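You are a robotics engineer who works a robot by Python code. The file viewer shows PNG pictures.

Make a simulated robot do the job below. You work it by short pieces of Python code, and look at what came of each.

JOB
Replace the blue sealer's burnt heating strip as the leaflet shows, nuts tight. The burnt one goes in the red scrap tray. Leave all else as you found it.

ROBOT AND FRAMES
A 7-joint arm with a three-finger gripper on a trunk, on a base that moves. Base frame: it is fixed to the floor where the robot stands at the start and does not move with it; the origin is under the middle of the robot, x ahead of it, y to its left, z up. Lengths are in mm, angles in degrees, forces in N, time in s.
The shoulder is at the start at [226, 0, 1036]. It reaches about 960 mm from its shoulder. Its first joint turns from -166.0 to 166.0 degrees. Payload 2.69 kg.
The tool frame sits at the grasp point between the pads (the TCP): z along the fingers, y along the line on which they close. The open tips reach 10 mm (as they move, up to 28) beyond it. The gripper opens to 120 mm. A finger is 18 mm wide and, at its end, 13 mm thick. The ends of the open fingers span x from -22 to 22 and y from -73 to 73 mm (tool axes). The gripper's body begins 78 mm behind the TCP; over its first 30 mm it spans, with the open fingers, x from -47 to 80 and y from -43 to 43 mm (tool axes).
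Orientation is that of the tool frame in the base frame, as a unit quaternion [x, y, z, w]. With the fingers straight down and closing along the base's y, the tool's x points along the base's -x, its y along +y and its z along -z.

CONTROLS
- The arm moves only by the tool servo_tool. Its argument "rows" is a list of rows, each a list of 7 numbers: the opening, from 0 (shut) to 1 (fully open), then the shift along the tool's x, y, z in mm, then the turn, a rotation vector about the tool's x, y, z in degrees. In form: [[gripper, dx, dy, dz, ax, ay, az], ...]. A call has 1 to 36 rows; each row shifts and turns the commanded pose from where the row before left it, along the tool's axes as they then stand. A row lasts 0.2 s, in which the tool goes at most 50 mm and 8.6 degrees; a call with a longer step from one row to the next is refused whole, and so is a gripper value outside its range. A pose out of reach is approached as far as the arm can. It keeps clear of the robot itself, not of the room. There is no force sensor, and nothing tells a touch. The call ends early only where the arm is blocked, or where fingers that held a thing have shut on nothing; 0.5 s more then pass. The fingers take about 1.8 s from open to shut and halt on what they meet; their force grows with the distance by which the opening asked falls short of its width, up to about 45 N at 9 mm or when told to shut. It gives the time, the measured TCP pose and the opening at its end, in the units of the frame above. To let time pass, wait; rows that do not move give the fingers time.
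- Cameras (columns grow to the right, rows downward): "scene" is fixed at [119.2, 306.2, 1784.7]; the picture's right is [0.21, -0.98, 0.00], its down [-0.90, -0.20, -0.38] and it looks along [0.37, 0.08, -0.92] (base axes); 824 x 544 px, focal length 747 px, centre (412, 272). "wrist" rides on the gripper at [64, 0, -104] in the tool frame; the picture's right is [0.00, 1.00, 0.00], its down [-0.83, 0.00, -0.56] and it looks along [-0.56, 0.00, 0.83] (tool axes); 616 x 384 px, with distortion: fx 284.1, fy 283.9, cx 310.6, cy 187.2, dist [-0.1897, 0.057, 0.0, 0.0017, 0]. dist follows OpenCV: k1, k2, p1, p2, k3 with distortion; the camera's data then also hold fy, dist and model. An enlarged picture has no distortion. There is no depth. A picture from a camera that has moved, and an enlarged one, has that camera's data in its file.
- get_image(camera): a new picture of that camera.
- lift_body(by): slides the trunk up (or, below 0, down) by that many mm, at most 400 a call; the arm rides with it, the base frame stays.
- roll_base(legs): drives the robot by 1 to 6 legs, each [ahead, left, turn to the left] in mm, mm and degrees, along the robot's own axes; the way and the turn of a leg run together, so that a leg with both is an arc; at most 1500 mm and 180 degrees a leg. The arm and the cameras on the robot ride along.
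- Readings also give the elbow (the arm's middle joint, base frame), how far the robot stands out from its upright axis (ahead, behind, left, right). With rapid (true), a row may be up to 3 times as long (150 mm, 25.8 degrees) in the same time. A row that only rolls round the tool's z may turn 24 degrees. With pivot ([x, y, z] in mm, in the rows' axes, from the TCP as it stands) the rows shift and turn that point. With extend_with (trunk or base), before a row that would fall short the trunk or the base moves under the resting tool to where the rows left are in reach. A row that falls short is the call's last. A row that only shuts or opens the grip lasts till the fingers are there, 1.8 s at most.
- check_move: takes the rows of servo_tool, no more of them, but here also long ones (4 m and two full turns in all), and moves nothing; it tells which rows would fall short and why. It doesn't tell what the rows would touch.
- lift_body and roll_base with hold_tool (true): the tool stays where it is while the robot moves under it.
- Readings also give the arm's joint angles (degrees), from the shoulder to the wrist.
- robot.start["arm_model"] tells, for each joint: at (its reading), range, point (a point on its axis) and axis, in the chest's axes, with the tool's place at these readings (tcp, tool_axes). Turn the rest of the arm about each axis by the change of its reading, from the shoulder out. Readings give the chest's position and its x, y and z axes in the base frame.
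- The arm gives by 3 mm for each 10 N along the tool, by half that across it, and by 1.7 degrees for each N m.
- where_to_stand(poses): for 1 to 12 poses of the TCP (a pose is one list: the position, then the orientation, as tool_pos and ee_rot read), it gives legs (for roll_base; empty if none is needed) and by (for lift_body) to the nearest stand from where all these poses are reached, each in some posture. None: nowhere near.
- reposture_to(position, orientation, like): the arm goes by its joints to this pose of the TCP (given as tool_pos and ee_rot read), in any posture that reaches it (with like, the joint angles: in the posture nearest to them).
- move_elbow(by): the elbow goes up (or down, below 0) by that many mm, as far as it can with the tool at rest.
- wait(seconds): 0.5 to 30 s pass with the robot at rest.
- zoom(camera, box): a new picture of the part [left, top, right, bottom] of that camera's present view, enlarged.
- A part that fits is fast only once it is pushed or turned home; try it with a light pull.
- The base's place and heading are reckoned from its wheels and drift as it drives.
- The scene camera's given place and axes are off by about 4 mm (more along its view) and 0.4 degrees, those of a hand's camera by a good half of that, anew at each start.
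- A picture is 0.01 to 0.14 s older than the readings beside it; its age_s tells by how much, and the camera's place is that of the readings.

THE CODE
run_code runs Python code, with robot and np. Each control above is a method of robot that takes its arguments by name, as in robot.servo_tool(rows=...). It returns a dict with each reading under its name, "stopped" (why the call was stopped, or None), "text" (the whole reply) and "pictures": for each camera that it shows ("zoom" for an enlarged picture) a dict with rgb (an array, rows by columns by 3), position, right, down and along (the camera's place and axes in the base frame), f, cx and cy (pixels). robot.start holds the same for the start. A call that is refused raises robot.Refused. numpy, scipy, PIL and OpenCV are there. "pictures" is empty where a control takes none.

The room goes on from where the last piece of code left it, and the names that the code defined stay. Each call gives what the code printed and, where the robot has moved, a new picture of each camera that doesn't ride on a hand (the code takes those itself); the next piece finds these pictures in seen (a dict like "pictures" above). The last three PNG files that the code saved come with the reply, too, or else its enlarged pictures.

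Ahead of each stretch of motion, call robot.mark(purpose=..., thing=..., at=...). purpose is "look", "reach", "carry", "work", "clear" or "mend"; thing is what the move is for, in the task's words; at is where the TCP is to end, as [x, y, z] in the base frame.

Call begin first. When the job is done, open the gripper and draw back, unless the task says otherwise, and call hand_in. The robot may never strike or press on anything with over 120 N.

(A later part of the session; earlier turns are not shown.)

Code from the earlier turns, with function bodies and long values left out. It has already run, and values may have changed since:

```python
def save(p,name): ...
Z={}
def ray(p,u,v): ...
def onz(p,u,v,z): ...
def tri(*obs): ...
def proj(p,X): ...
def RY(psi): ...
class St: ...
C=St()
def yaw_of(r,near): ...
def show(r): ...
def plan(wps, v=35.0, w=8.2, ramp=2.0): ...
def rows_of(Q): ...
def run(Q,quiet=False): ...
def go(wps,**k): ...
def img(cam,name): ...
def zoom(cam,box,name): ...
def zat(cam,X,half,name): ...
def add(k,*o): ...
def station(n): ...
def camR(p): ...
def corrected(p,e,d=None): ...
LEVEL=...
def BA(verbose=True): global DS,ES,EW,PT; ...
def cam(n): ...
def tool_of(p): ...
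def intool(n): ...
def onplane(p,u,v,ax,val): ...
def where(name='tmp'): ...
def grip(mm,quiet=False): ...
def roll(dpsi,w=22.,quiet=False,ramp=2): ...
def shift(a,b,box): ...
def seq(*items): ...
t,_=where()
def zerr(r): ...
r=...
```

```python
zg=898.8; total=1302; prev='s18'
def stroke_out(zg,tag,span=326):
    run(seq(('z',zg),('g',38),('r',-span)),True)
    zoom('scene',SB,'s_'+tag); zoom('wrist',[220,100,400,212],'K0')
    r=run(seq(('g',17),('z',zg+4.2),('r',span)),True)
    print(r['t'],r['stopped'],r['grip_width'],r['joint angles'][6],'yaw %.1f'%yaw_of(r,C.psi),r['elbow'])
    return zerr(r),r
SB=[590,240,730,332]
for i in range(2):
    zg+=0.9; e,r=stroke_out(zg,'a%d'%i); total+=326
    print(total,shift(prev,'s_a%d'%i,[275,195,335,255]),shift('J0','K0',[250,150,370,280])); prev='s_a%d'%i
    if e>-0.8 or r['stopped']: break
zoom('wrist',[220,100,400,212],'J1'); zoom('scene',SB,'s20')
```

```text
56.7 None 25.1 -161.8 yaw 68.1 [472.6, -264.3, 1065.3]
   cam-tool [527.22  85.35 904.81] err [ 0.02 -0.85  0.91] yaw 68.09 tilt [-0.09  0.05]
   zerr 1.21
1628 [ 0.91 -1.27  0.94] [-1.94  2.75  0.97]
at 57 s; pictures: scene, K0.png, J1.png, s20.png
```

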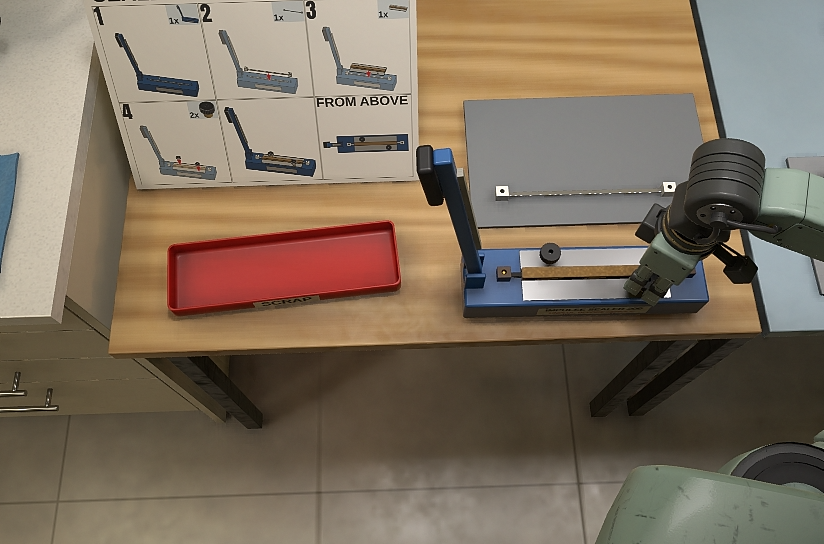

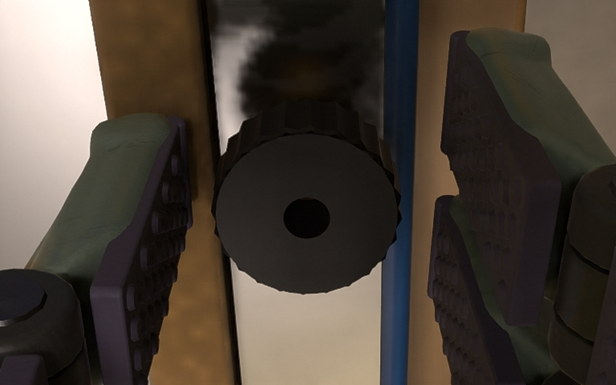

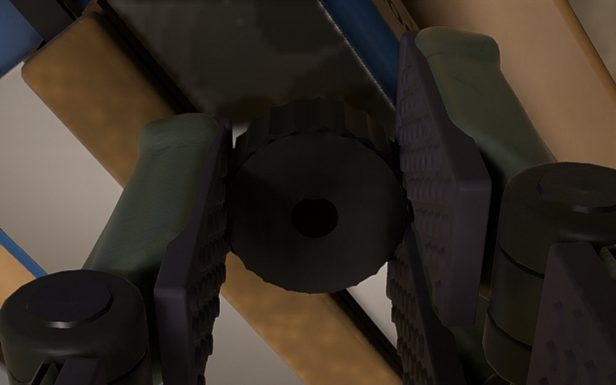

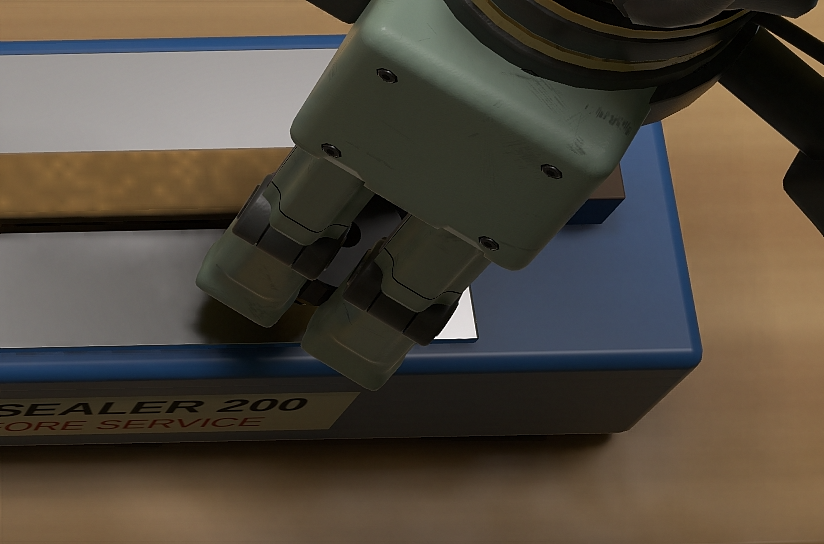

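```python
BA()
def height(n,top,bot,ztop):
    c=cam(n);P=onz(c,*top,ztop); hs=np.arange(0,30,.05); e=[np.linalg.norm(proj(c,P-[0,0,h])-bot) for h in hs]; return hs[np.argmin(e)],min(e)
zt=PT['nR'][2]
print(height('F4',(265,162),(322,124),zt),height('F4',(356,226),(406,185),zt),height('C4',(219,89),(273,89),zt),height('F3',(203,292),(205,239),zt))
print(height('F2',(161,77),(198,63),PT['bR'][2]),height('F2',(256,181),(282,157),PT['bR'][2]))
c=cam('F4');P=[onz(c,*x,zt) for x in [(265,162),(356,226),(316,266),(223,206)]];print([np.linalg.norm(P[i]-P[i-1]) for i in range(4)])
```

```text
cost 22.661882750564047 134 max 3.494170715551604
EW [-1.18 -0.22  0.03 -0.04  0.12  0.12  0.05] [0.51 1.21 1.63 0.1  0.12 0.16 0.18] 
ES [ 2.12  1.13 -3.82 -0.46 -0.28 -0.18  0.  ]
0.0 [ 0.1  -0.08 -0.25 -0.04  0.02  0.02]
2.8 [ 0.38  0.28  0.4  -0.01 -0.1   0.06]
5.9 [-0.4   0.12  0.26 -0.    0.06 -0.03]
8.8 [-0.42 -0.07  0.08 -0.06  0.02 -0.06]
10.0 [-0.13 -0.27 -0.13 -0.04  0.02  0.01]
16.2 [-0.06 -0.53 -0.07 -0.    0.02 -0.01]
20.6 [ 0.58  0.64 -0.28  0.05 -0.03 -0.01]
nutR [526.54  86.31 882.17] [0.4  0.41 2.09]
nutL [542.67 214.01 882.17] [0.48 0.47 2.09]
pNL [476.35 236.55 858.26] [0.51 0.5  2.13]
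pFL [545.89 253.37 858.26] [0.58 0.56 2.13]
pNR [523.08  46.86 858.24] [0.47 0.51 2.13]
pFR [592.56  63.73 858.29] [0.57 0.54 2.13]
bR [563.77  31.51 871.07] [0.55 0.58 2.12]
bL [505.47 268.71 871.07] [0.57 0.57 2.12]
nL [650.13 291.78 823.7 ] [0.92 0.87 2.26]
rNR [550.33  53.13 867.19] [0.59 0.6  2.17]
rFR [565.58  57.17 867.19] [0.6  0.6  2.17]
rNL [503.44 243.52 867.2 ] [0.66 0.71 2.16]
rFL [518.76 247.15 867.2 ] [0.66 0.72 2.16]
pinR [563.71  31.56 868.51] [0.55 0.58 2.14]
nR [709.88  54.8  823.71] [1.05 0.82 2.27]
pinL [505.24 268.76 868.52] [0.58 0.58 2.14]
mFL [804.15 378.66 806.44] [2.48 2.59 2.86]
mNR [681.53 -24.3  806.44] [1.75 1.49 2.86]
mFR [893.95  30.53 806.44] [2.67 1.77 2.86]
(np.float64(15.450000000000001), np.float64(0.4920326651307276)) (np.float64(15.600000000000001), np.float64(0.8230301524136496)) (np.float64(14.8), np.float64(0.2746202469494378)) (np.float64(16.25), np.float64(0.5906714481254285))
(np.float64(15.200000000000001), np.float64(0.35582085219664117)) (np.float64(15.450000000000001), np.float64(0.8742504959911881))
[np.float64(15.878912921634502), np.float64(17.63693239889871), np.float64(15.260047250152727), np.float64(17.869882819683728)]
at 57 s; pictures: none, as the robot has not moved
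```

```python
CS=(PT['pinR']+PT['pinL'])[:2]/2; dl=(PT['pinL']-PT['pinR'])[:2]; LV=dl/np.linalg.norm(dl); AV=np.array([LV[1],-LV[0]]); TH=np.degrees(np.arctan2(AV[1],AV[0]))
def al(a,l): return CS+a*AV+l*LV
def toal(P): d=np.array(P)[:2]-CS; return np.array([d@AV,d@LV])
print(CS,TH,{k:toal(v) for k,v in PT.items()})
N1=al(195,-70); print(N1)
robot.mark(purpose='carry',thing='near nut',at=[*N1,845])
Q=seq(('go',[[527.2,86.2,921,68,17]],dict(v=8,ramp=1)),('go',[[535,87,938,50,17],[650,110,930,-20,17],[N1[0]-3,N1[1],880,-80,17],[*N1,853,-92,17]],dict(v=25,ramp=1)))
print(len(Q)); r=run(Q); where()
img('wrist','L'); zoom('scene',[590,240,730,332],'s21'); zoom('wrist',[220,100,400,212],'L1')
```

```text
[534.47 150.16] 13.846967470235402 {'nutR': array([-22.98, -60.1 ]), 'nutL': array([23.24, 60.03]), 'pNL': array([-35.76,  97.79]), 'pFL': array([35.79, 97.48]), 'pNR': array([-35.78, -97.58]), 'pFR': array([ 35.71, -97.82]), 'bR': array([   0.06, -122.21]), 'bL': array([  0.22, 122.05]), 'nL': array([146.19, 109.82]), 'rNR': array([ -7.82, -98.01]), 'rFR': array([  7.95, -97.73]), 'rNL': array([-7.79, 98.07]), 'rFL': array([ 7.96, 97.93]), 'pinR': array([  -0.  , -122.15]), 'nR': array([ 147.49, -134.57]), 'pinL': array([ -0.  , 122.15]), 'mFL': array([316.53, 157.31]), 'mNR': array([ 101.03, -204.59]), 'mFR': array([ 320.41, -202.18])}
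[740.56 128.86]
25
t 62.2 pos [741.1, 128.1, 855.3] yaw -91.78 tilt [ 0.08 -0.08] grip 25.1 | cmd [740.56 128.86 853.  ] -92.0 stopped None
   q [33.8, 106.9, -97.3, 96.3, -73.9, 81.3, -28.0] elbow [534.1, -162.2, 1136.4] chest [125.9, 0.1, 1036.9]
   cam-tool [739.28 128.69 856.12] err [-1.28 -0.17  3.12] yaw -91.90 tilt [-0.06 -0.02]
at 62 s; pictures: scene, L.png, s21.png, L1.png
```

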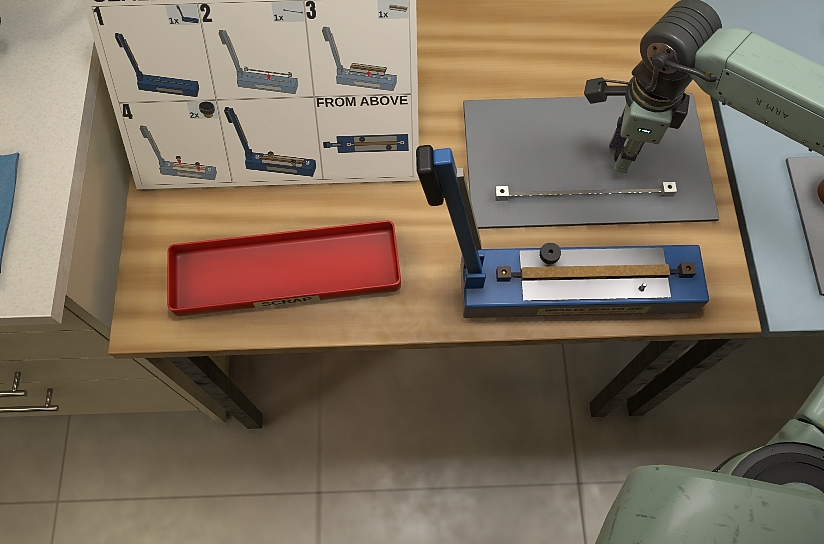

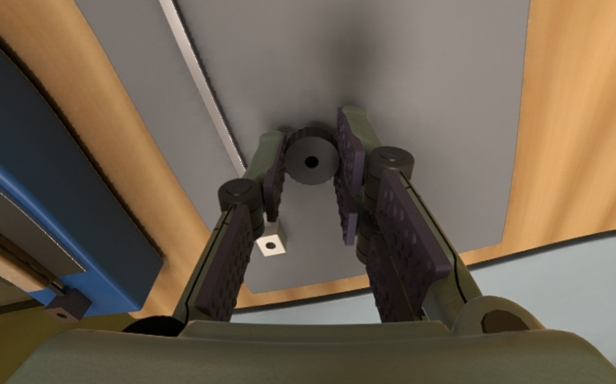

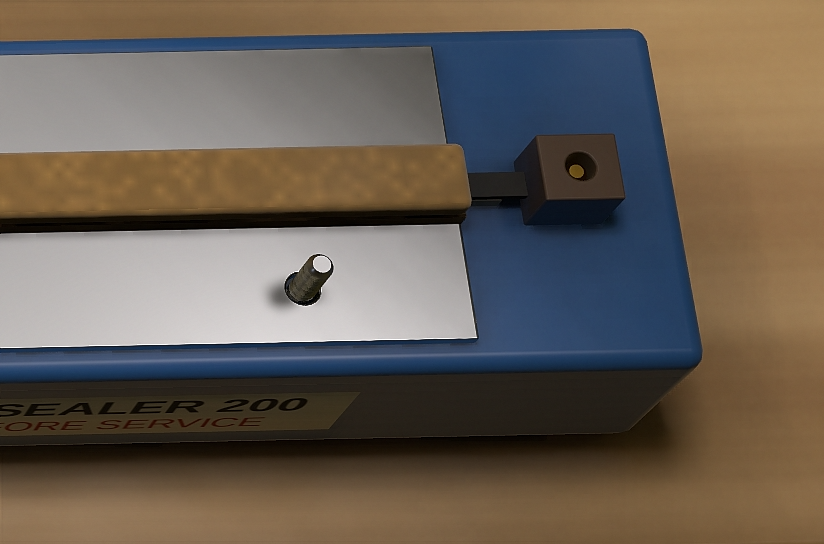

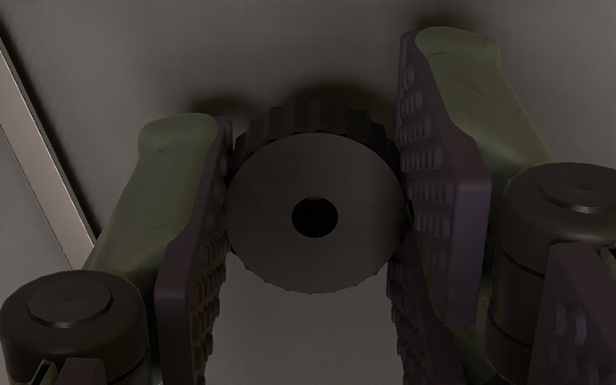

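```python
zoom('wrist',[210,205,330,280],'L2'); zoom('wrist',[20,250,150,331],'L3')
r=go([[*N1,842.7,-98,17]],v=6,ramp=1); where()
zoom('wrist',[220,100,400,212],'L4'); print(shift('L1','L4',[250,150,370,280]))
```

```text
t 63.2 pos [740.1, 128.2, 846.1] yaw -97.70 tilt [-0.08  0.09] grip 25.1 | cmd [740.56 128.86 842.7 ] -98.0 stopped None
   q [33.7, 106.6, -98.4, 96.4, -74.2, 80.1, -22.2] elbow [537.8, -161.8, 1133.5] chest [125.6, 0.1, 1037.0]
   cam-tool [739.14 128.26 847.15] err [-1.42 -0.61  4.45] yaw -97.65 tilt [ 0.03 -0.05]
[-0.08  0.05  0.97]
at 63 s; pictures: scene, L2.png, L3.png, L4.png
```

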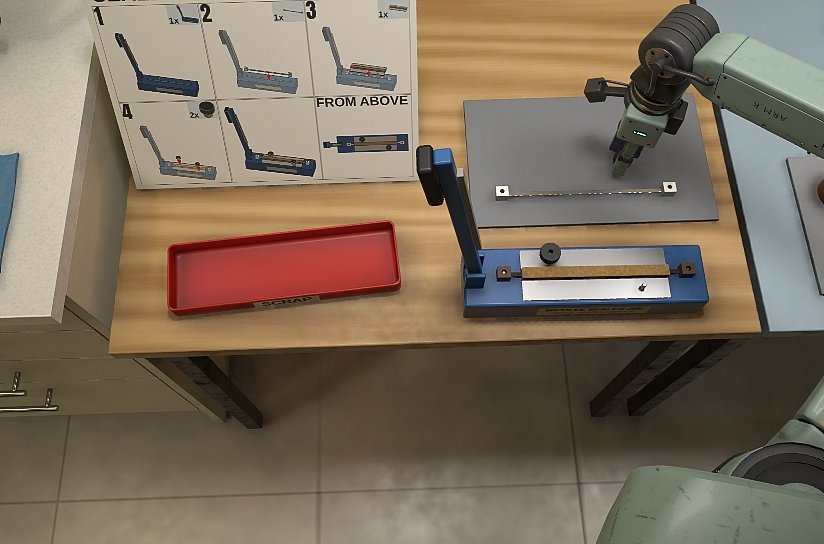

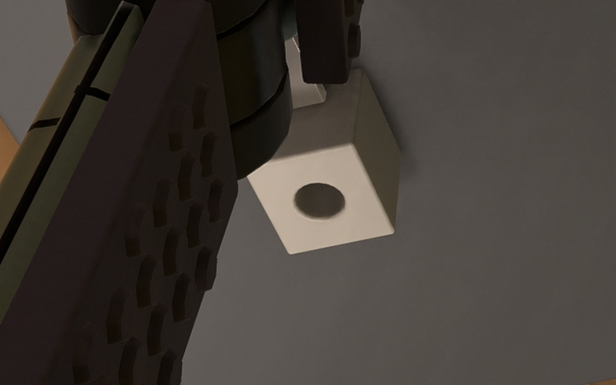

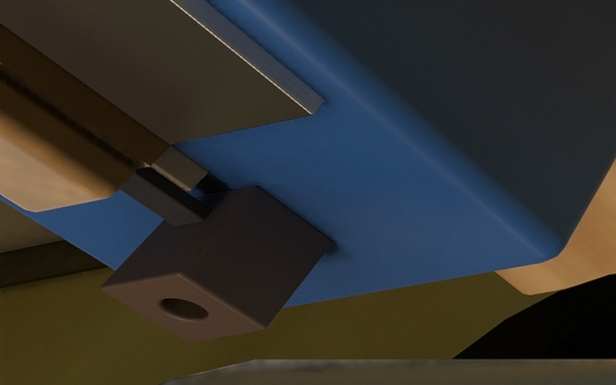

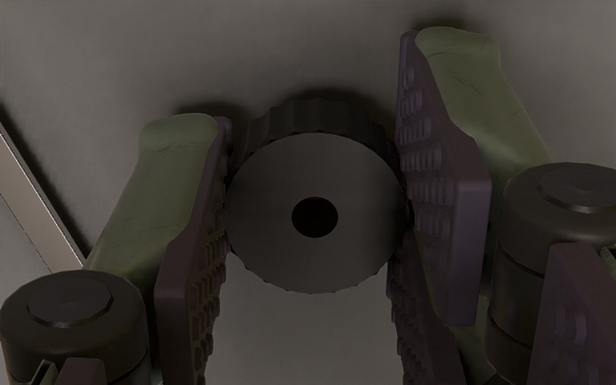

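```python
add('nR',('L2',319.5,200.5)); add('bR',('L3',184,308.5)); add('pFR',('L3',313,114))
def ona(c,u,v,a):
    o,d=ray(c,u,v); n=np.r_[AV,0]; s=(a-(o[:2]-CS)@AV)/(d@n); P=o+s*d; return np.r_[toal(P),P[2]]
c=cam('s4')
print('pad low',ona(c,173,278,-6),'pad top',ona(c,117,22,-6),'lever foot',ona(c,174,360,-10),'bracket',ona(c,187,376,-16))
c3=cam('s3');print('lever top',ona(c3,543,78,-11),ona(c3,482,82,-11),'handle',ona(c3,422,112,-16),ona(c3,478,110,-16))
t,R=tool_of(Z['A1'])
for (u,v,y) in [(363,246,13),(370,318,-13),(405,344,-13),(438,224,13)]:
    o,d=ray(c,u,v);o=R.T@(o-t);d=R.T@d;print(o+d*(y-o[1])/d[1])
c=cam('s21'); print('stud',[ (z,toal(onz(c,321.5,264,z))) for z in (870,872,874)],toal(onz(c,303,288,858.26)), np.linalg.norm(onz(c,285,288,858)-onz(c,321,288,858)))
```

```text
pad low [ -6.   159.57 961.09] pad top [  -6.    190.26 1140.72] lever foot [-10.   153.95 895.32] bracket [-16.   149.43 894.27]
lever top [ -11.    204.37 1175.52] [ -11.    221.19 1174.02] handle [ -16.    237.89 1166.83] [ -16.    222.3  1167.31]
[  85.62   13.   -114.63]
[  87.75  -13.   -126.03]
[  75.46  -13.   -107.39]
[  67.58   13.   -127.64]
stud [(870, array([-21.72, -61.18])), (872, array([-22.48, -60.51])), (874, array([-23.23, -59.83]))] [-22.98 -60.18] 8.117830108069114
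at 63 s; pictures: none, as the robot has not moved
```

```python
robot.mark(purpose='clear',thing='near nut',at=[*N1,880])
run(seq(('g',40)),True); zoom('wrist',[220,100,400,212],'M0')
N1cmd=(C.p.copy(),C.psi)
NL=np.array([543.0,213.9])
robot.mark(purpose='reach',thing='far nut',at=[*NL,896])
Q=plan([[*N1,875,-112,40],[700,146,925,-160,40],[580,198,935,-222,40],[*NL,918,-246,40]],v=25)
print(len(Q)); r=run(Q); where()
img('wrist','M'); zoom('wrist',[220,80,400,192],'M1'); print(proj(cam('M1'),PT['nutL'])); zoom('scene',[540,110,680,202],'s22')
```

```text
21
t 68.7 pos [542.1, 213.2, 919.8] yaw -245.92 tilt [0.06 0.1 ] grip 40.0 | cmd [543.  213.9 918. ] -246.0 stopped None
   q [32.1, 111.7, -81.3, 124.0, -67.1, 84.8, 158.4] elbow [525.2, -148.0, 1173.4] chest [125.8, 1.1, 1034.7]
   cam-tool [541.62 214.6  919.68] err [-1.38  0.7   1.68] yaw -245.92 tilt [-0.1   0.03]
[310.42 207.65]
at 69 s; pictures: scene, M.png, M1.png, s22.png
```

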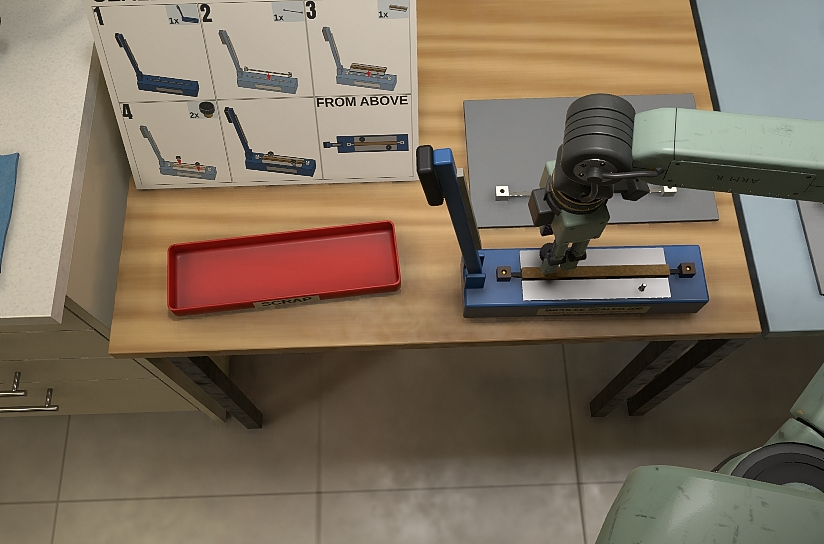

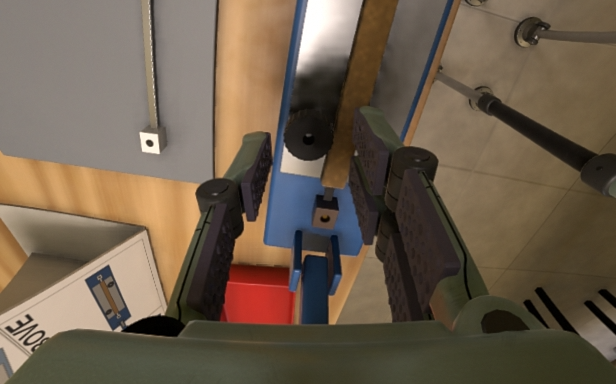

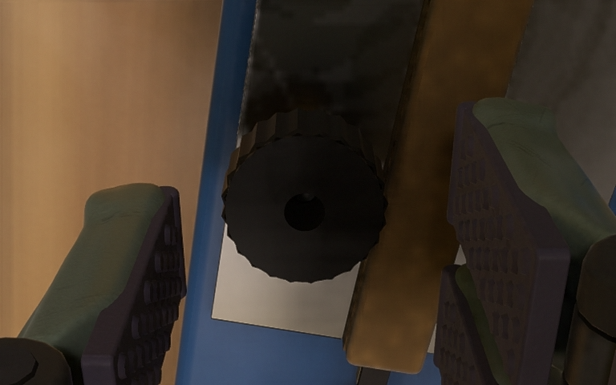

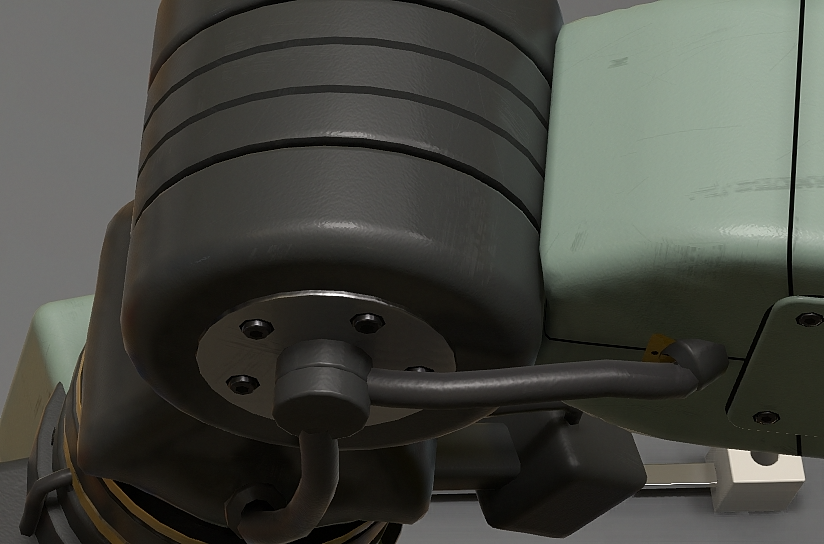

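```python
def rel(n,u,v,zt): return onplane(intool(n),u,v,2,zt)
print('gripped ref',rel('E1',317,214,15.1),'before grip',rel('D1',312,214,15.0),rel('H1',308,213.5,15.0))
x=rel('M1',304.5,212,37.5);print('now',x, C.R@x)
zoom('wrist',[260,150,380,240],'M2'); zoom('wrist',[100,110,210,180],'M3');zoom('wrist',[170,220,380,330],'M4')
```

```text
gripped ref [-0.88  0.13 15.1 ] before grip [-0.83 -0.59 15.  ] [-0.75 -1.17 15.  ]
now [ 0.24 -1.75 37.5 ] [  1.69   0.49 -37.5 ]
at 69 s; pictures: M2.png, M3.png, M4.png
```

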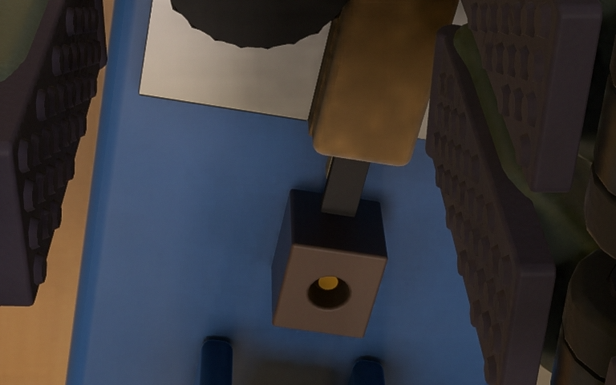

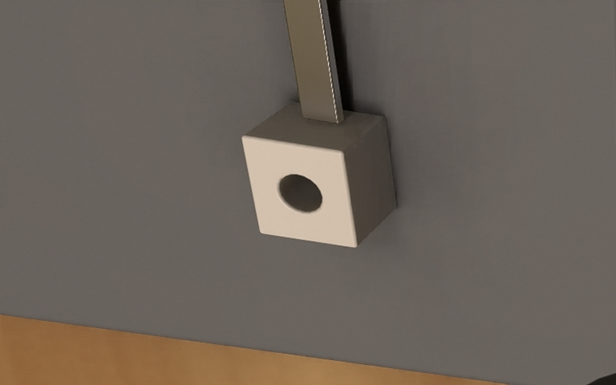

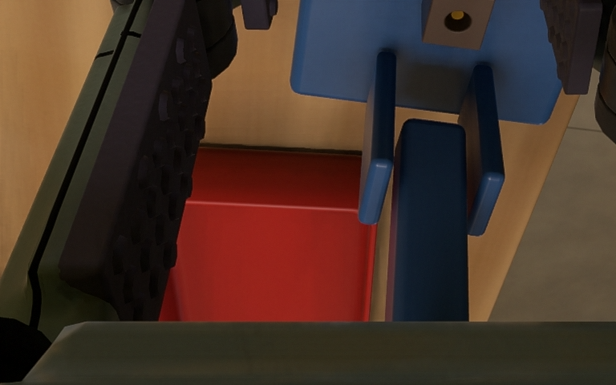

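```python
add('nutL',('M1',304.5,212)); add('pFL',('M2',139.5,95)); add('bL',('M2',329,292)); add('nL',('M3',300,193)); add('pinL',('M2',328,282))
NL=np.array([544.0,213.7])
r=go([[*NL,895.5,-248,38]],v=12,ramp=1); where(); zoom('wrist',[220,100,400,212],'N0')
SBL=[480,205,620,297]; zoom('scene',SBL,'s23')
robot.mark(purpose='work',thing='far nut (unscrew)',at=[*NL,896])
r=run(seq(('g',17),('r',100,18))); where(); zoom('wrist',[220,100,400,212],'N1')
```

```text
t 69.6 pos [543.2, 214.0, 896.4] yaw -247.73 tilt [-0.16 -0.03] grip 40.0 | cmd [544.  213.7 895.5] -248.0 stopped None
   q [31.7, 110.7, -84.5, 125.1, -69.6, 82.4, 160.8] elbow [532.4, -145.7, 1167.2] chest [125.8, 1.1, 1034.8]
   cam-tool [542.71 212.52 895.23] err [-1.29 -1.18 -0.27] yaw -247.91 tilt [-0.18  0.05]
t 72.2 pos [542.4, 214.5, 896.8] yaw -148.31 tilt [ 0.03 -0.11] grip 24.8 | cmd [544.  213.7 895.5] -148.0 stopped None
   q [29.8, 99.4, -79.0, 125.0, -76.0, 93.5, 64.7] elbow [549.4, -148.5, 1099.5] chest [125.8, 1.4, 1035.2]
   cam-tool [542.78 214.5  897.23] err [-1.22  0.8   1.73] yaw -148.14 tilt [ 0.02 -0.08]
at 72 s; pictures: scene, N0.png, s23.png, N1.png
```

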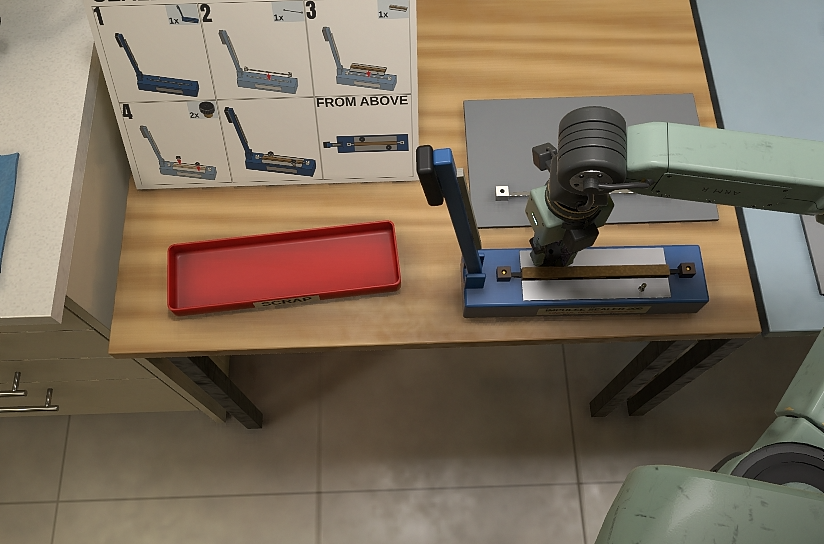

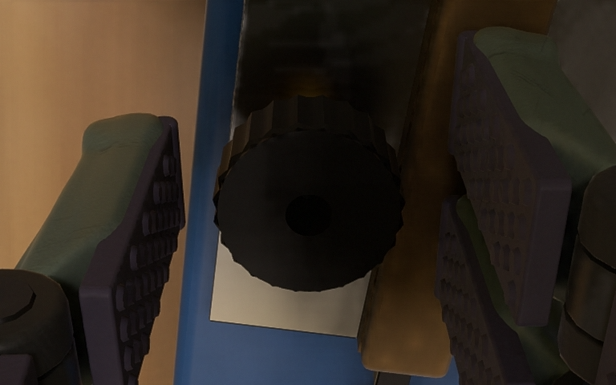

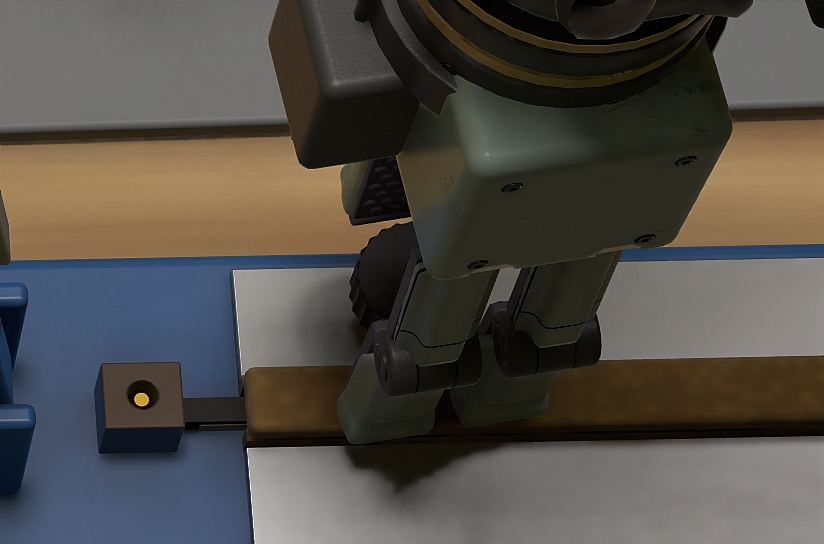

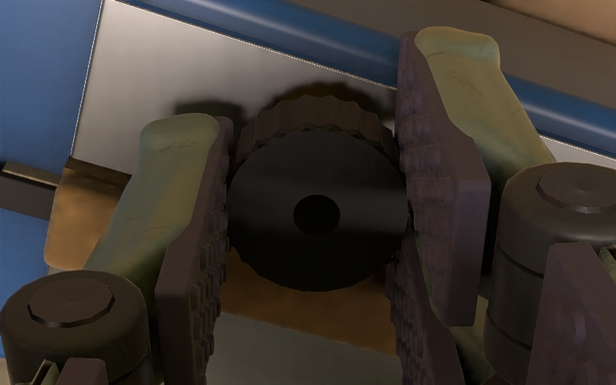

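```python
img('scene','s_ref')
r=run(seq(('r',226))); where(); img('scene','s_now'); print('lever',shift('s_ref','s_now',[412,140,462,210]),'sealer',shift('s_ref','s_now',[670,240,715,320]))
zoom('wrist',[220,100,400,212],'N2')
```

```text
t 74.8 pos [543.1, 214.3, 897.1] yaw 78.14 tilt [-0.16  0.02] grip 24.8 | cmd [544.  213.7 895.5] 78.0 stopped None
   q [28.7, 93.6, -76.1, 125.0, -78.8, 99.2, -160.5] elbow [558.5, -141.3, 1067.9] chest [125.2, -0.2, 1036.3]
   cam-tool [542.58 212.38 896.44] err [-1.42 -1.32  0.94] yaw 78.15 tilt [-0.2  -0.11]
lever [-0.07  0.04  1.  ] sealer [-0.   -0.    0.99]
at 75 s; pictures: scene, s_ref.png, s_now.png, N2.png
```

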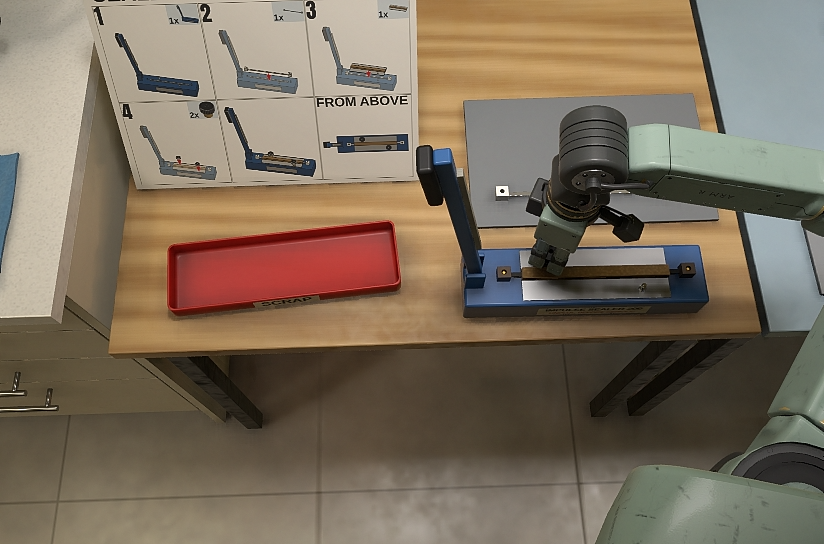

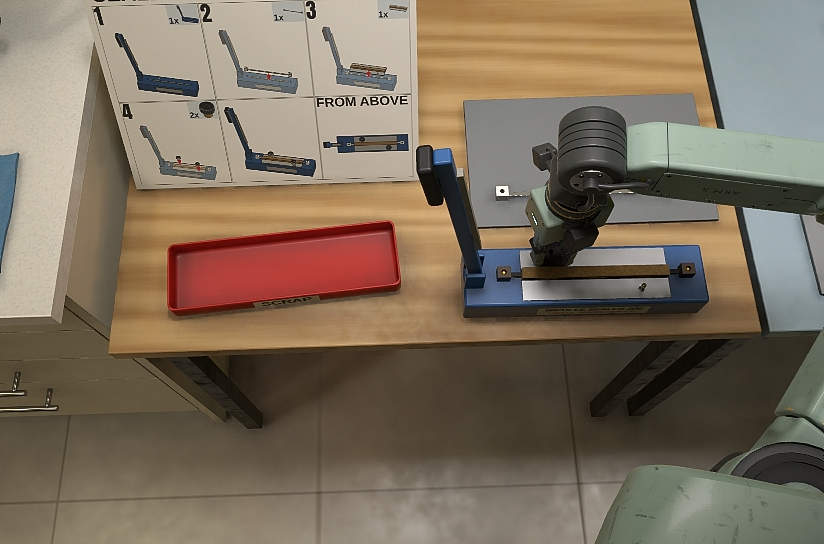

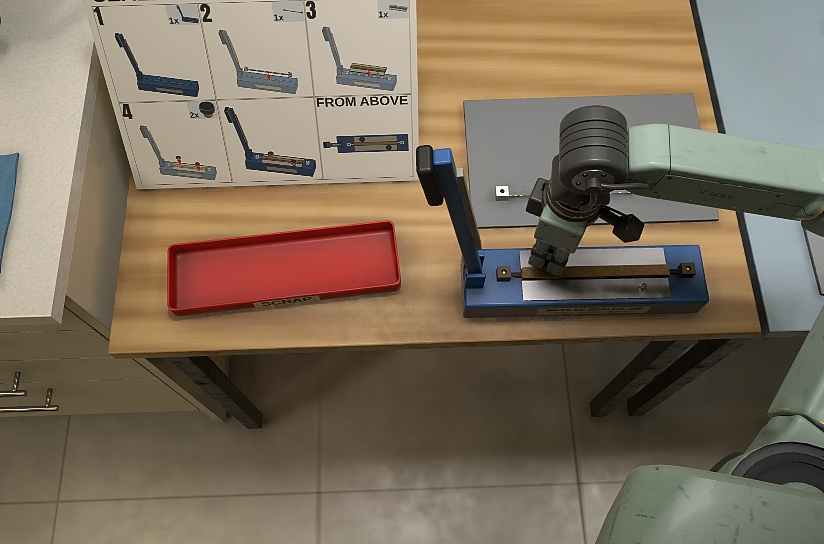

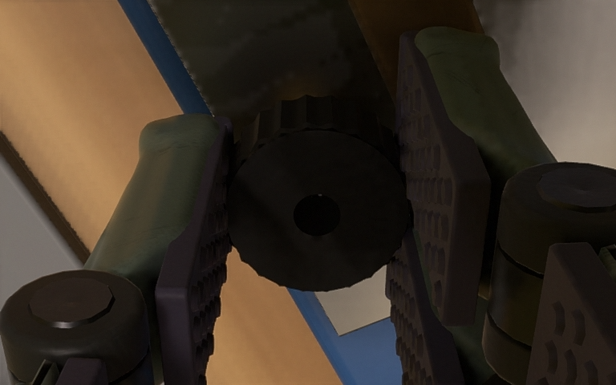

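```python
zg=895.5
for i in range(3):
    zg+=0.9
    r=run(seq(('g',38),('z',zg),('r',-326)),True)
    if r['stopped']: break
    r=run(seq(('g',17),('r',326)))
    if r['stopped']: break
if not r['stopped']:
    zg+=0.9
    r=run(seq(('g',38),('z',zg),('r',-326)),True); zoom('wrist',[220,100,400,212],'O0')
    r=run(seq(('g',17),('z',zg+3.8),('r',171.85))); zerr(r)
zoom('wrist',[220,100,400,212],'O1')
```

```text
t 83.5 pos [543.5, 213.8, 897.4] yaw 78.39 tilt [-0.02 -0.16] grip 25.3 | cmd [544.  213.7 896.4] 78.0 stopped None
   q [28.5, 93.5, -75.8, 124.8, -78.7, 99.8, -160.7] elbow [556.7, -141.8, 1066.0] chest [125.1, 0.7, 1036.1]
t 92.2 pos [543.3, 213.6, 899.6] yaw 78.23 tilt [-0.07  0.09] grip 25.4 | cmd [544.  213.7 897.3] 78.0 stopped None
   q [28.4, 92.7, -75.0, 124.9, -78.9, 100.6, -160.3] elbow [556.5, -143.3, 1060.4] chest [126.9, -0.2, 1035.3]
t 101.6 pos [544.1, 213.4, 902.1] yaw 78.14 tilt [0. 0.] grip 24.9 | cmd [544.  213.7 898.2] 78.0 stopped None
   q [28.8, 94.2, -75.8, 124.9, -78.3, 99.1, -160.6] elbow [555.1, -142.1, 1074.3] chest [125.5, 0.4, 1037.1]
t 109.3 pos [542.3, 213.8, 905.3] yaw -76.10 tilt [-0.11  0.23] grip 25.0 | cmd [544.  213.7 902.9] -76.15 stopped None
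   q [29.2, 96.4, -76.2, 124.7, -76.7, 97.3, -6.7] elbow [556.4, -145.1, 1082.0] chest [125.7, 0.5, 1036.9]
   cam-tool [541.87 213.23 904.73] err [-2.13 -0.47  1.83] yaw -76.13 tilt [-0.15  0.12]
   zerr 2.12
at 109 s; pictures: scene, O0.png, O1.png
```

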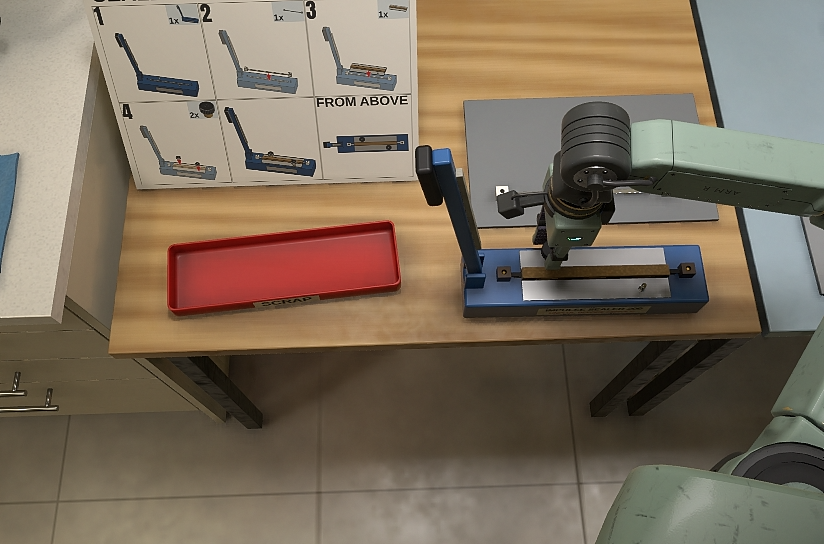

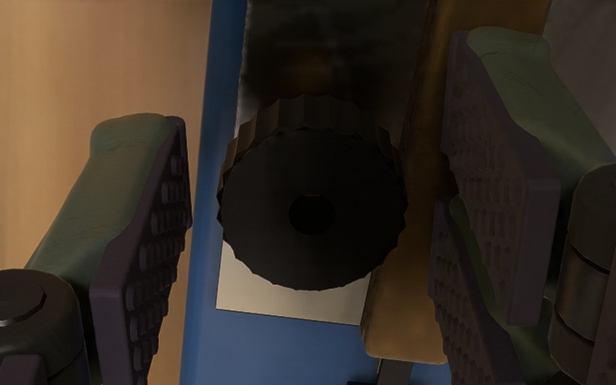

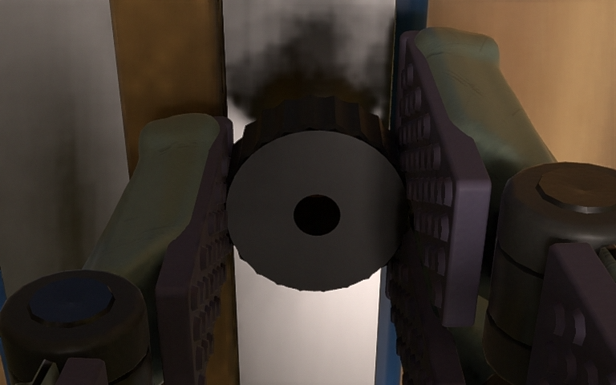

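```python
N2=al(197,45)
robot.mark(purpose='carry',thing='far nut',at=[*N2,844])
ps=C.psi
Q=seq(('go',[[*NL,920,ps,17]],dict(v=8,ramp=1)),('go',[[NL[0]+12,NL[1],934,ps,17],[650,232,925,ps,17],[N2[0]-2,N2[1],880,ps,17],[*N2,852,ps,17]],dict(v=30,ramp=2)),('go',[[*N2,843.2,ps,17]],dict(v=6,ramp=1)))
print(len(Q)); r=run(Q); where()
img('wrist','P'); zoom('scene',SBL,'s24'); zoom('wrist',[220,100,400,212],'P1')
```

```text
17
t 112.9 pos [715.6, 241.4, 846.3] yaw -76.03 tilt [0.14 0.18] grip 25.0 | cmd [714.98 241.   843.2 ] -76.15 stopped None
   q [20.4, 94.8, -88.0, 93.0, -85.1, 91.7, -31.2] elbow [571.2, -91.7, 1070.4] chest [125.4, 0.3, 1037.0]
   cam-tool [713.13 241.06 846.61] err [-1.85  0.06  3.41] yaw -76.09 tilt [-0.03  0.07]
at 113 s; pictures: scene, P.png, s24.png, P1.png
```

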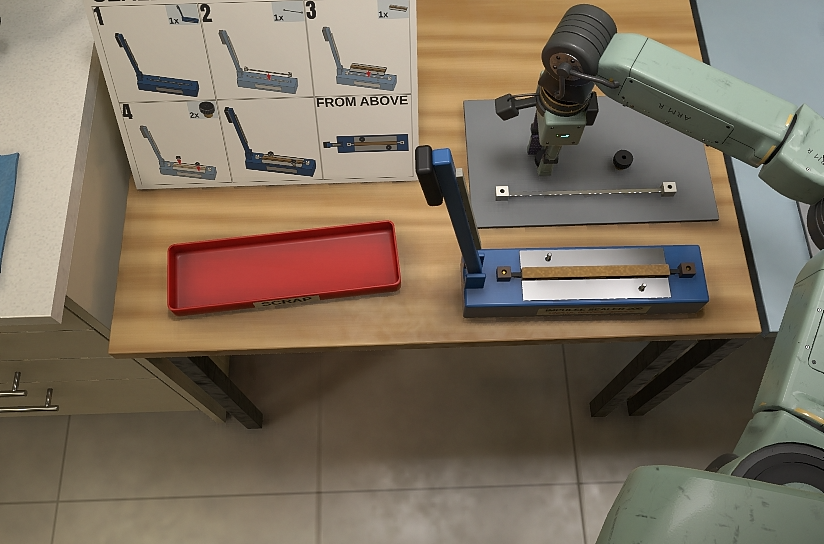

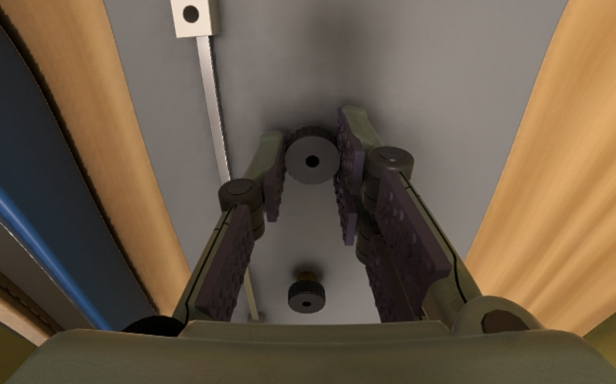

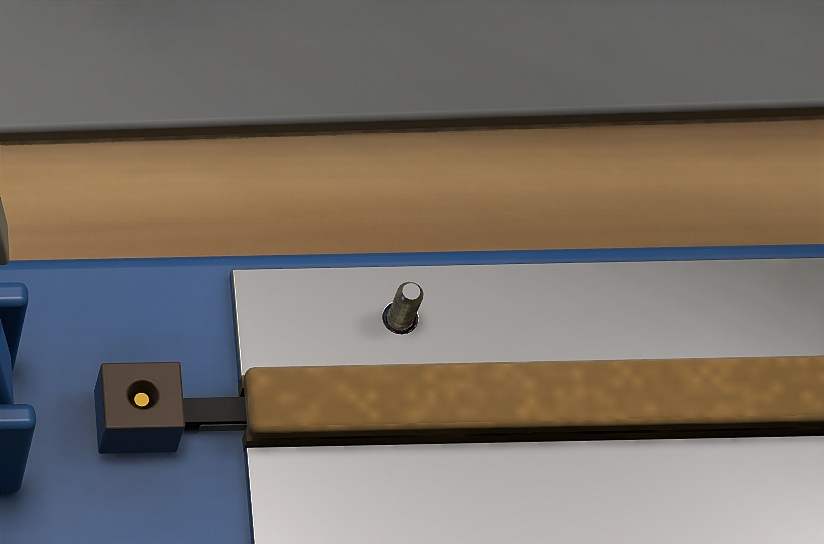

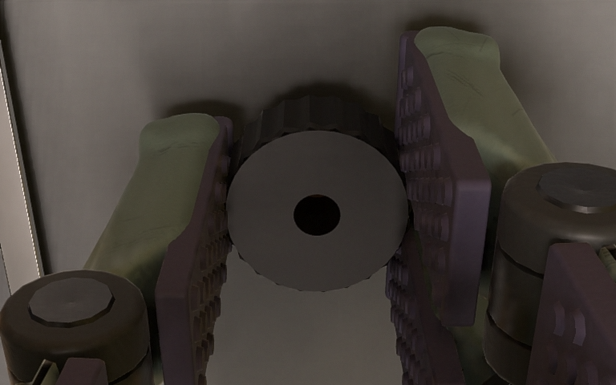

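```python
zoom('wrist',[130,0,260,81],'P2'); zoom('wrist',[250,250,360,320],'P3'); zoom('scene',SB,'s25')
robot.mark(purpose='clear',thing='far nut',at=[*N2,880])
run(seq(('g',38)),True); zoom('wrist',[220,100,400,212],'P4'); N2cmd=(C.p.copy(),C.psi)
PS=TH-90
G=CS+[1.2,0]
robot.mark(purpose='reach',thing='cover plate',at=[*G,886])
r=go([[*N2,875,PS,38],[670,218,920,PS,34],[560,162,922,PS,30],[*G,902,PS,30]],v=30); where()
img('wrist','Q'); zoom('wrist',[200,0,420,137],'Q1'); zoom('wrist',[230,200,390,300],'Q2')
```

```text
t 116.3 pos [535.7, 148.5, 902.8] yaw -76.19 tilt [0.21 0.27] grip 30.0 | cmd [535.67 150.16 902.  ] -76.15 stopped None
   q [41.8, 98.6, -75.5, 132.1, -74.0, 94.6, -11.8] elbow [512.3, -212.3, 1100.2] chest [125.6, 0.4, 1036.6]
   cam-tool [534.26 148.04 903.45] err [-1.41 -2.12  1.45] yaw -76.21 tilt [0.22 0.19]
at 116 s; pictures: scene, Q.png, Q1.png, Q2.png
```

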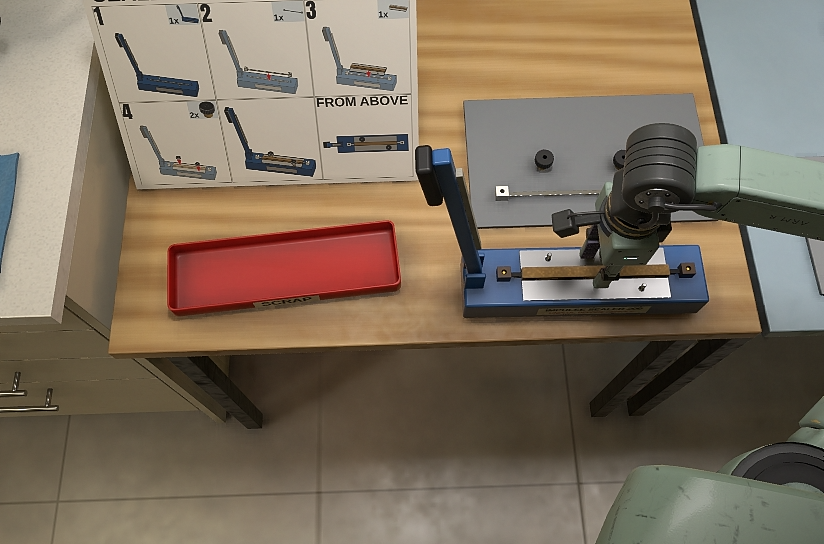

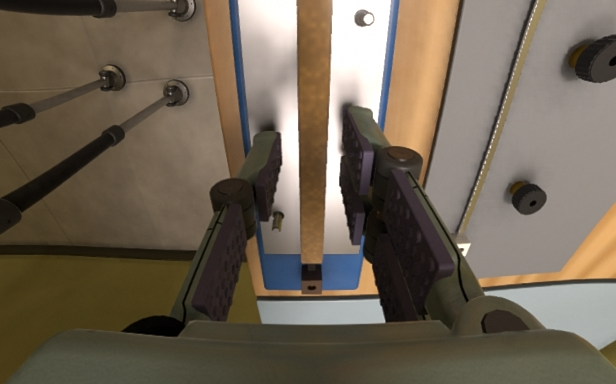

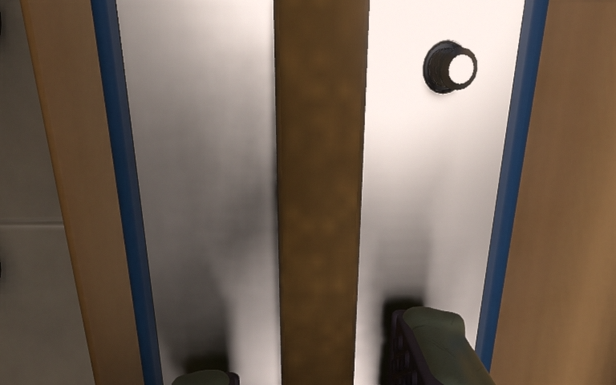

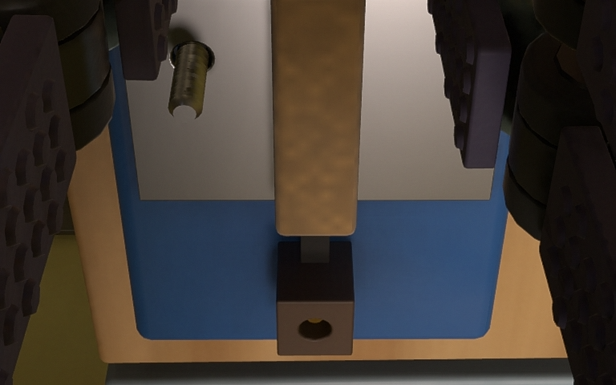

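View /workdir/runs/start0/P2.png

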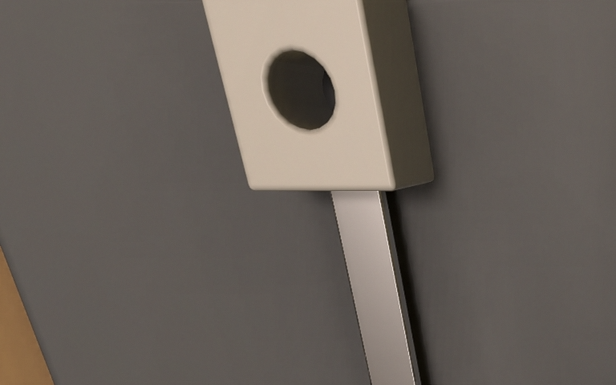

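```python
add('studL',('Q1',461.5,69),('s24',412,290.5)); add('studR',('Q2',184.5,113),('s21',321.5,264)); add('bR',('Q2',315,328.5)); add('pNR',('Q2',139.5,200)); add('pFR',('Q2',490.5,200))
add('nL',('P2',300,88)); LEVEL.append(['studL','studR'])
BA()
def tool_est(n):
    # tool pose from the adjusted camera
    c=cam(n); q=intool(n); Rw=np.c_[c['right'],c['down'],c['along']]; Rt=np.c_[q['right'],q['down'],q['along']]
    R=Rw@Rt.T; return c['position']-R@q['position'],R
t,R=tool_est('Q1'); print('tool',t,toal(t),np.degrees(np.arctan2(-R[0,1],R[1,1])))
for k in ('studL','studR','bR','pNR','pFR'): print(k,R.T@(PT[k]-t))
q=intool('P1'); print(onplane(q,232,120,0,9),onplane(q,402,35,0,22),onplane(q,232,120,1,-13),onplane(q,402,35,1,13))
```

```text
cost 28.976022132171927 162 max 3.6083739842761133
EW [-1.1  -0.08  0.1  -0.01  0.16  0.07  0.04] [0.36 1.13 1.62 0.08 0.1  0.11 0.17] 
ES [ 2.52  1.04 -3.22 -0.47 -0.3  -0.22  0.01]
0.0 [ 0.1  -0.2  -0.23 -0.08  0.   -0.01]
2.8 [ 0.3   0.31  0.49 -0.04 -0.09  0.04]
5.9 [-0.47  0.29  0.39  0.03  0.06 -0.04]
8.8 [-0.29  0.04  0.23 -0.02  0.01 -0.06]
10.0 [-0.02 -0.09 -0.05 -0.01  0.    0.  ]
16.2 [-0.01 -0.51  0.11  0.03 -0.02 -0.01]
20.6 [ 0.65  0.82 -0.08  0.06 -0.06 -0.03]
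62.2 [-0.18  0.07 -0.13  0.08 -0.02  0.03]
68.7 [-0.4  -0.61 -0.05 -0.08  0.08  0.06]
112.9 [ 0.64 -0.2  -0.2  -0.02 -0.09  0.02]
116.3 [-0.21  0.19 -0.46  0.07  0.05  0.01]
nutR [526.53  86.48 882.56] [0.3  0.29 1.99]
nutL [542.5  214.07 882.56] [0.3  0.3  1.99]
pNL [476.25 236.52 858.67] [0.39 0.37 2.  ]
pFL [545.71 253.45 858.68] [0.37 0.35 2.  ]
pNR [523.09  47.07 858.66] [0.35 0.35 2.  ]
pFR [592.55  63.99 858.66] [0.34 0.32 2.  ]
bR [563.72  31.81 871.55] [0.37 0.35 2.  ]
bL [505.28 268.63 871.54] [0.4  0.38 2.  ]
nL [649.63 291.76 824.33] [0.51 0.44 2.05]
rNR [550.33  53.37 867.61] [0.48 0.46 2.05]
rFR [565.54  57.42 867.6 ] [0.46 0.45 2.05]
rNL [503.29 243.5  867.61] [0.55 0.6  2.05]
rFL [518.59 247.14 867.61] [0.54 0.6  2.05]
pinR [563.71  31.84 868.83] [0.37 0.36 2.01]
nR [709.55  55.21 824.34] [0.48 0.48 2.05]
pinL [505.16 268.72 868.83] [0.41 0.39 2.01]
mFL [803.43 378.7  807.06] [2.09 2.29 2.64]
mNR [681.32 -23.79 807.06] [1.49 1.28 2.64]
mFR [893.39  31.13 807.06] [2.17 1.43 2.64]
studL [542.63 213.83 873.68] [0.41 0.34 2.05]
studR [526.56  86.49 873.69] [0.34 0.4  2.04]
tool [533.97 148.36 902.91] [-0.92 -1.62] -76.20120384868899
studL [61.4  23.91 29.55]
studR [-58.43 -22.07  28.91]
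bR [-120.4     0.97   30.91]
pNR [-95.94 -34.9   43.75]
pFR [-96.07  36.59  44.04]
[  9.   -12.27  25.66] [22.   12.08 25.15] [  5.36 -13.    34.27] [19.11 13.   34.06]
at 116 s; pictures: none, as the robot has not moved
```

```python
CS=(PT['pinR']+PT['pinL'])[:2]/2
G=C.p[:2]+0.9*AV+1.5*LV
r=run(seq(('go',[[*G,886.3,PS,26]],dict(v=8,ramp=1)))); where(); zoom('wrist',[230,200,390,300],'R0')
r=run(seq(('g',8))); where()
PLcmd=C.p.copy()
zoom('wrist',[200,0,420,137],'R1'); zoom('wrist',[230,210,390,310],'R2'); zoom('scene',[510,225,690,320],'s26')
```

```text
t 117.3 pos [536.0, 151.9, 888.8] yaw -76.10 tilt [-0.04  0.32] grip 26.0 | cmd [536.19 151.83 886.3 ] -76.15 stopped None
   q [41.4, 97.8, -77.7, 132.5, -76.1, 93.5, -11.5] elbow [513.6, -207.4, 1091.7] chest [125.6, 0.4, 1036.6]
   cam-tool [534.3  150.97 887.81] err [-1.89 -0.86  1.51] yaw -76.07 tilt [0.05 0.19]
t 118.5 pos [536.1, 151.8, 888.7] yaw -76.10 tilt [-0.04  0.32] grip 15.8 | cmd [536.19 151.83 886.3 ] -76.15 stopped None
   q [41.4, 97.7, -77.8, 132.5, -76.1, 93.4, -11.5] elbow [513.6, -207.4, 1091.7] chest [125.6, 0.4, 1036.6]
   cam-tool [534.41 150.79 887.71] err [-1.77 -1.05  1.41] yaw -76.07 tilt [0.06 0.19]
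at 119 s; pictures: scene, R1.png, R2.png, s26.png
```

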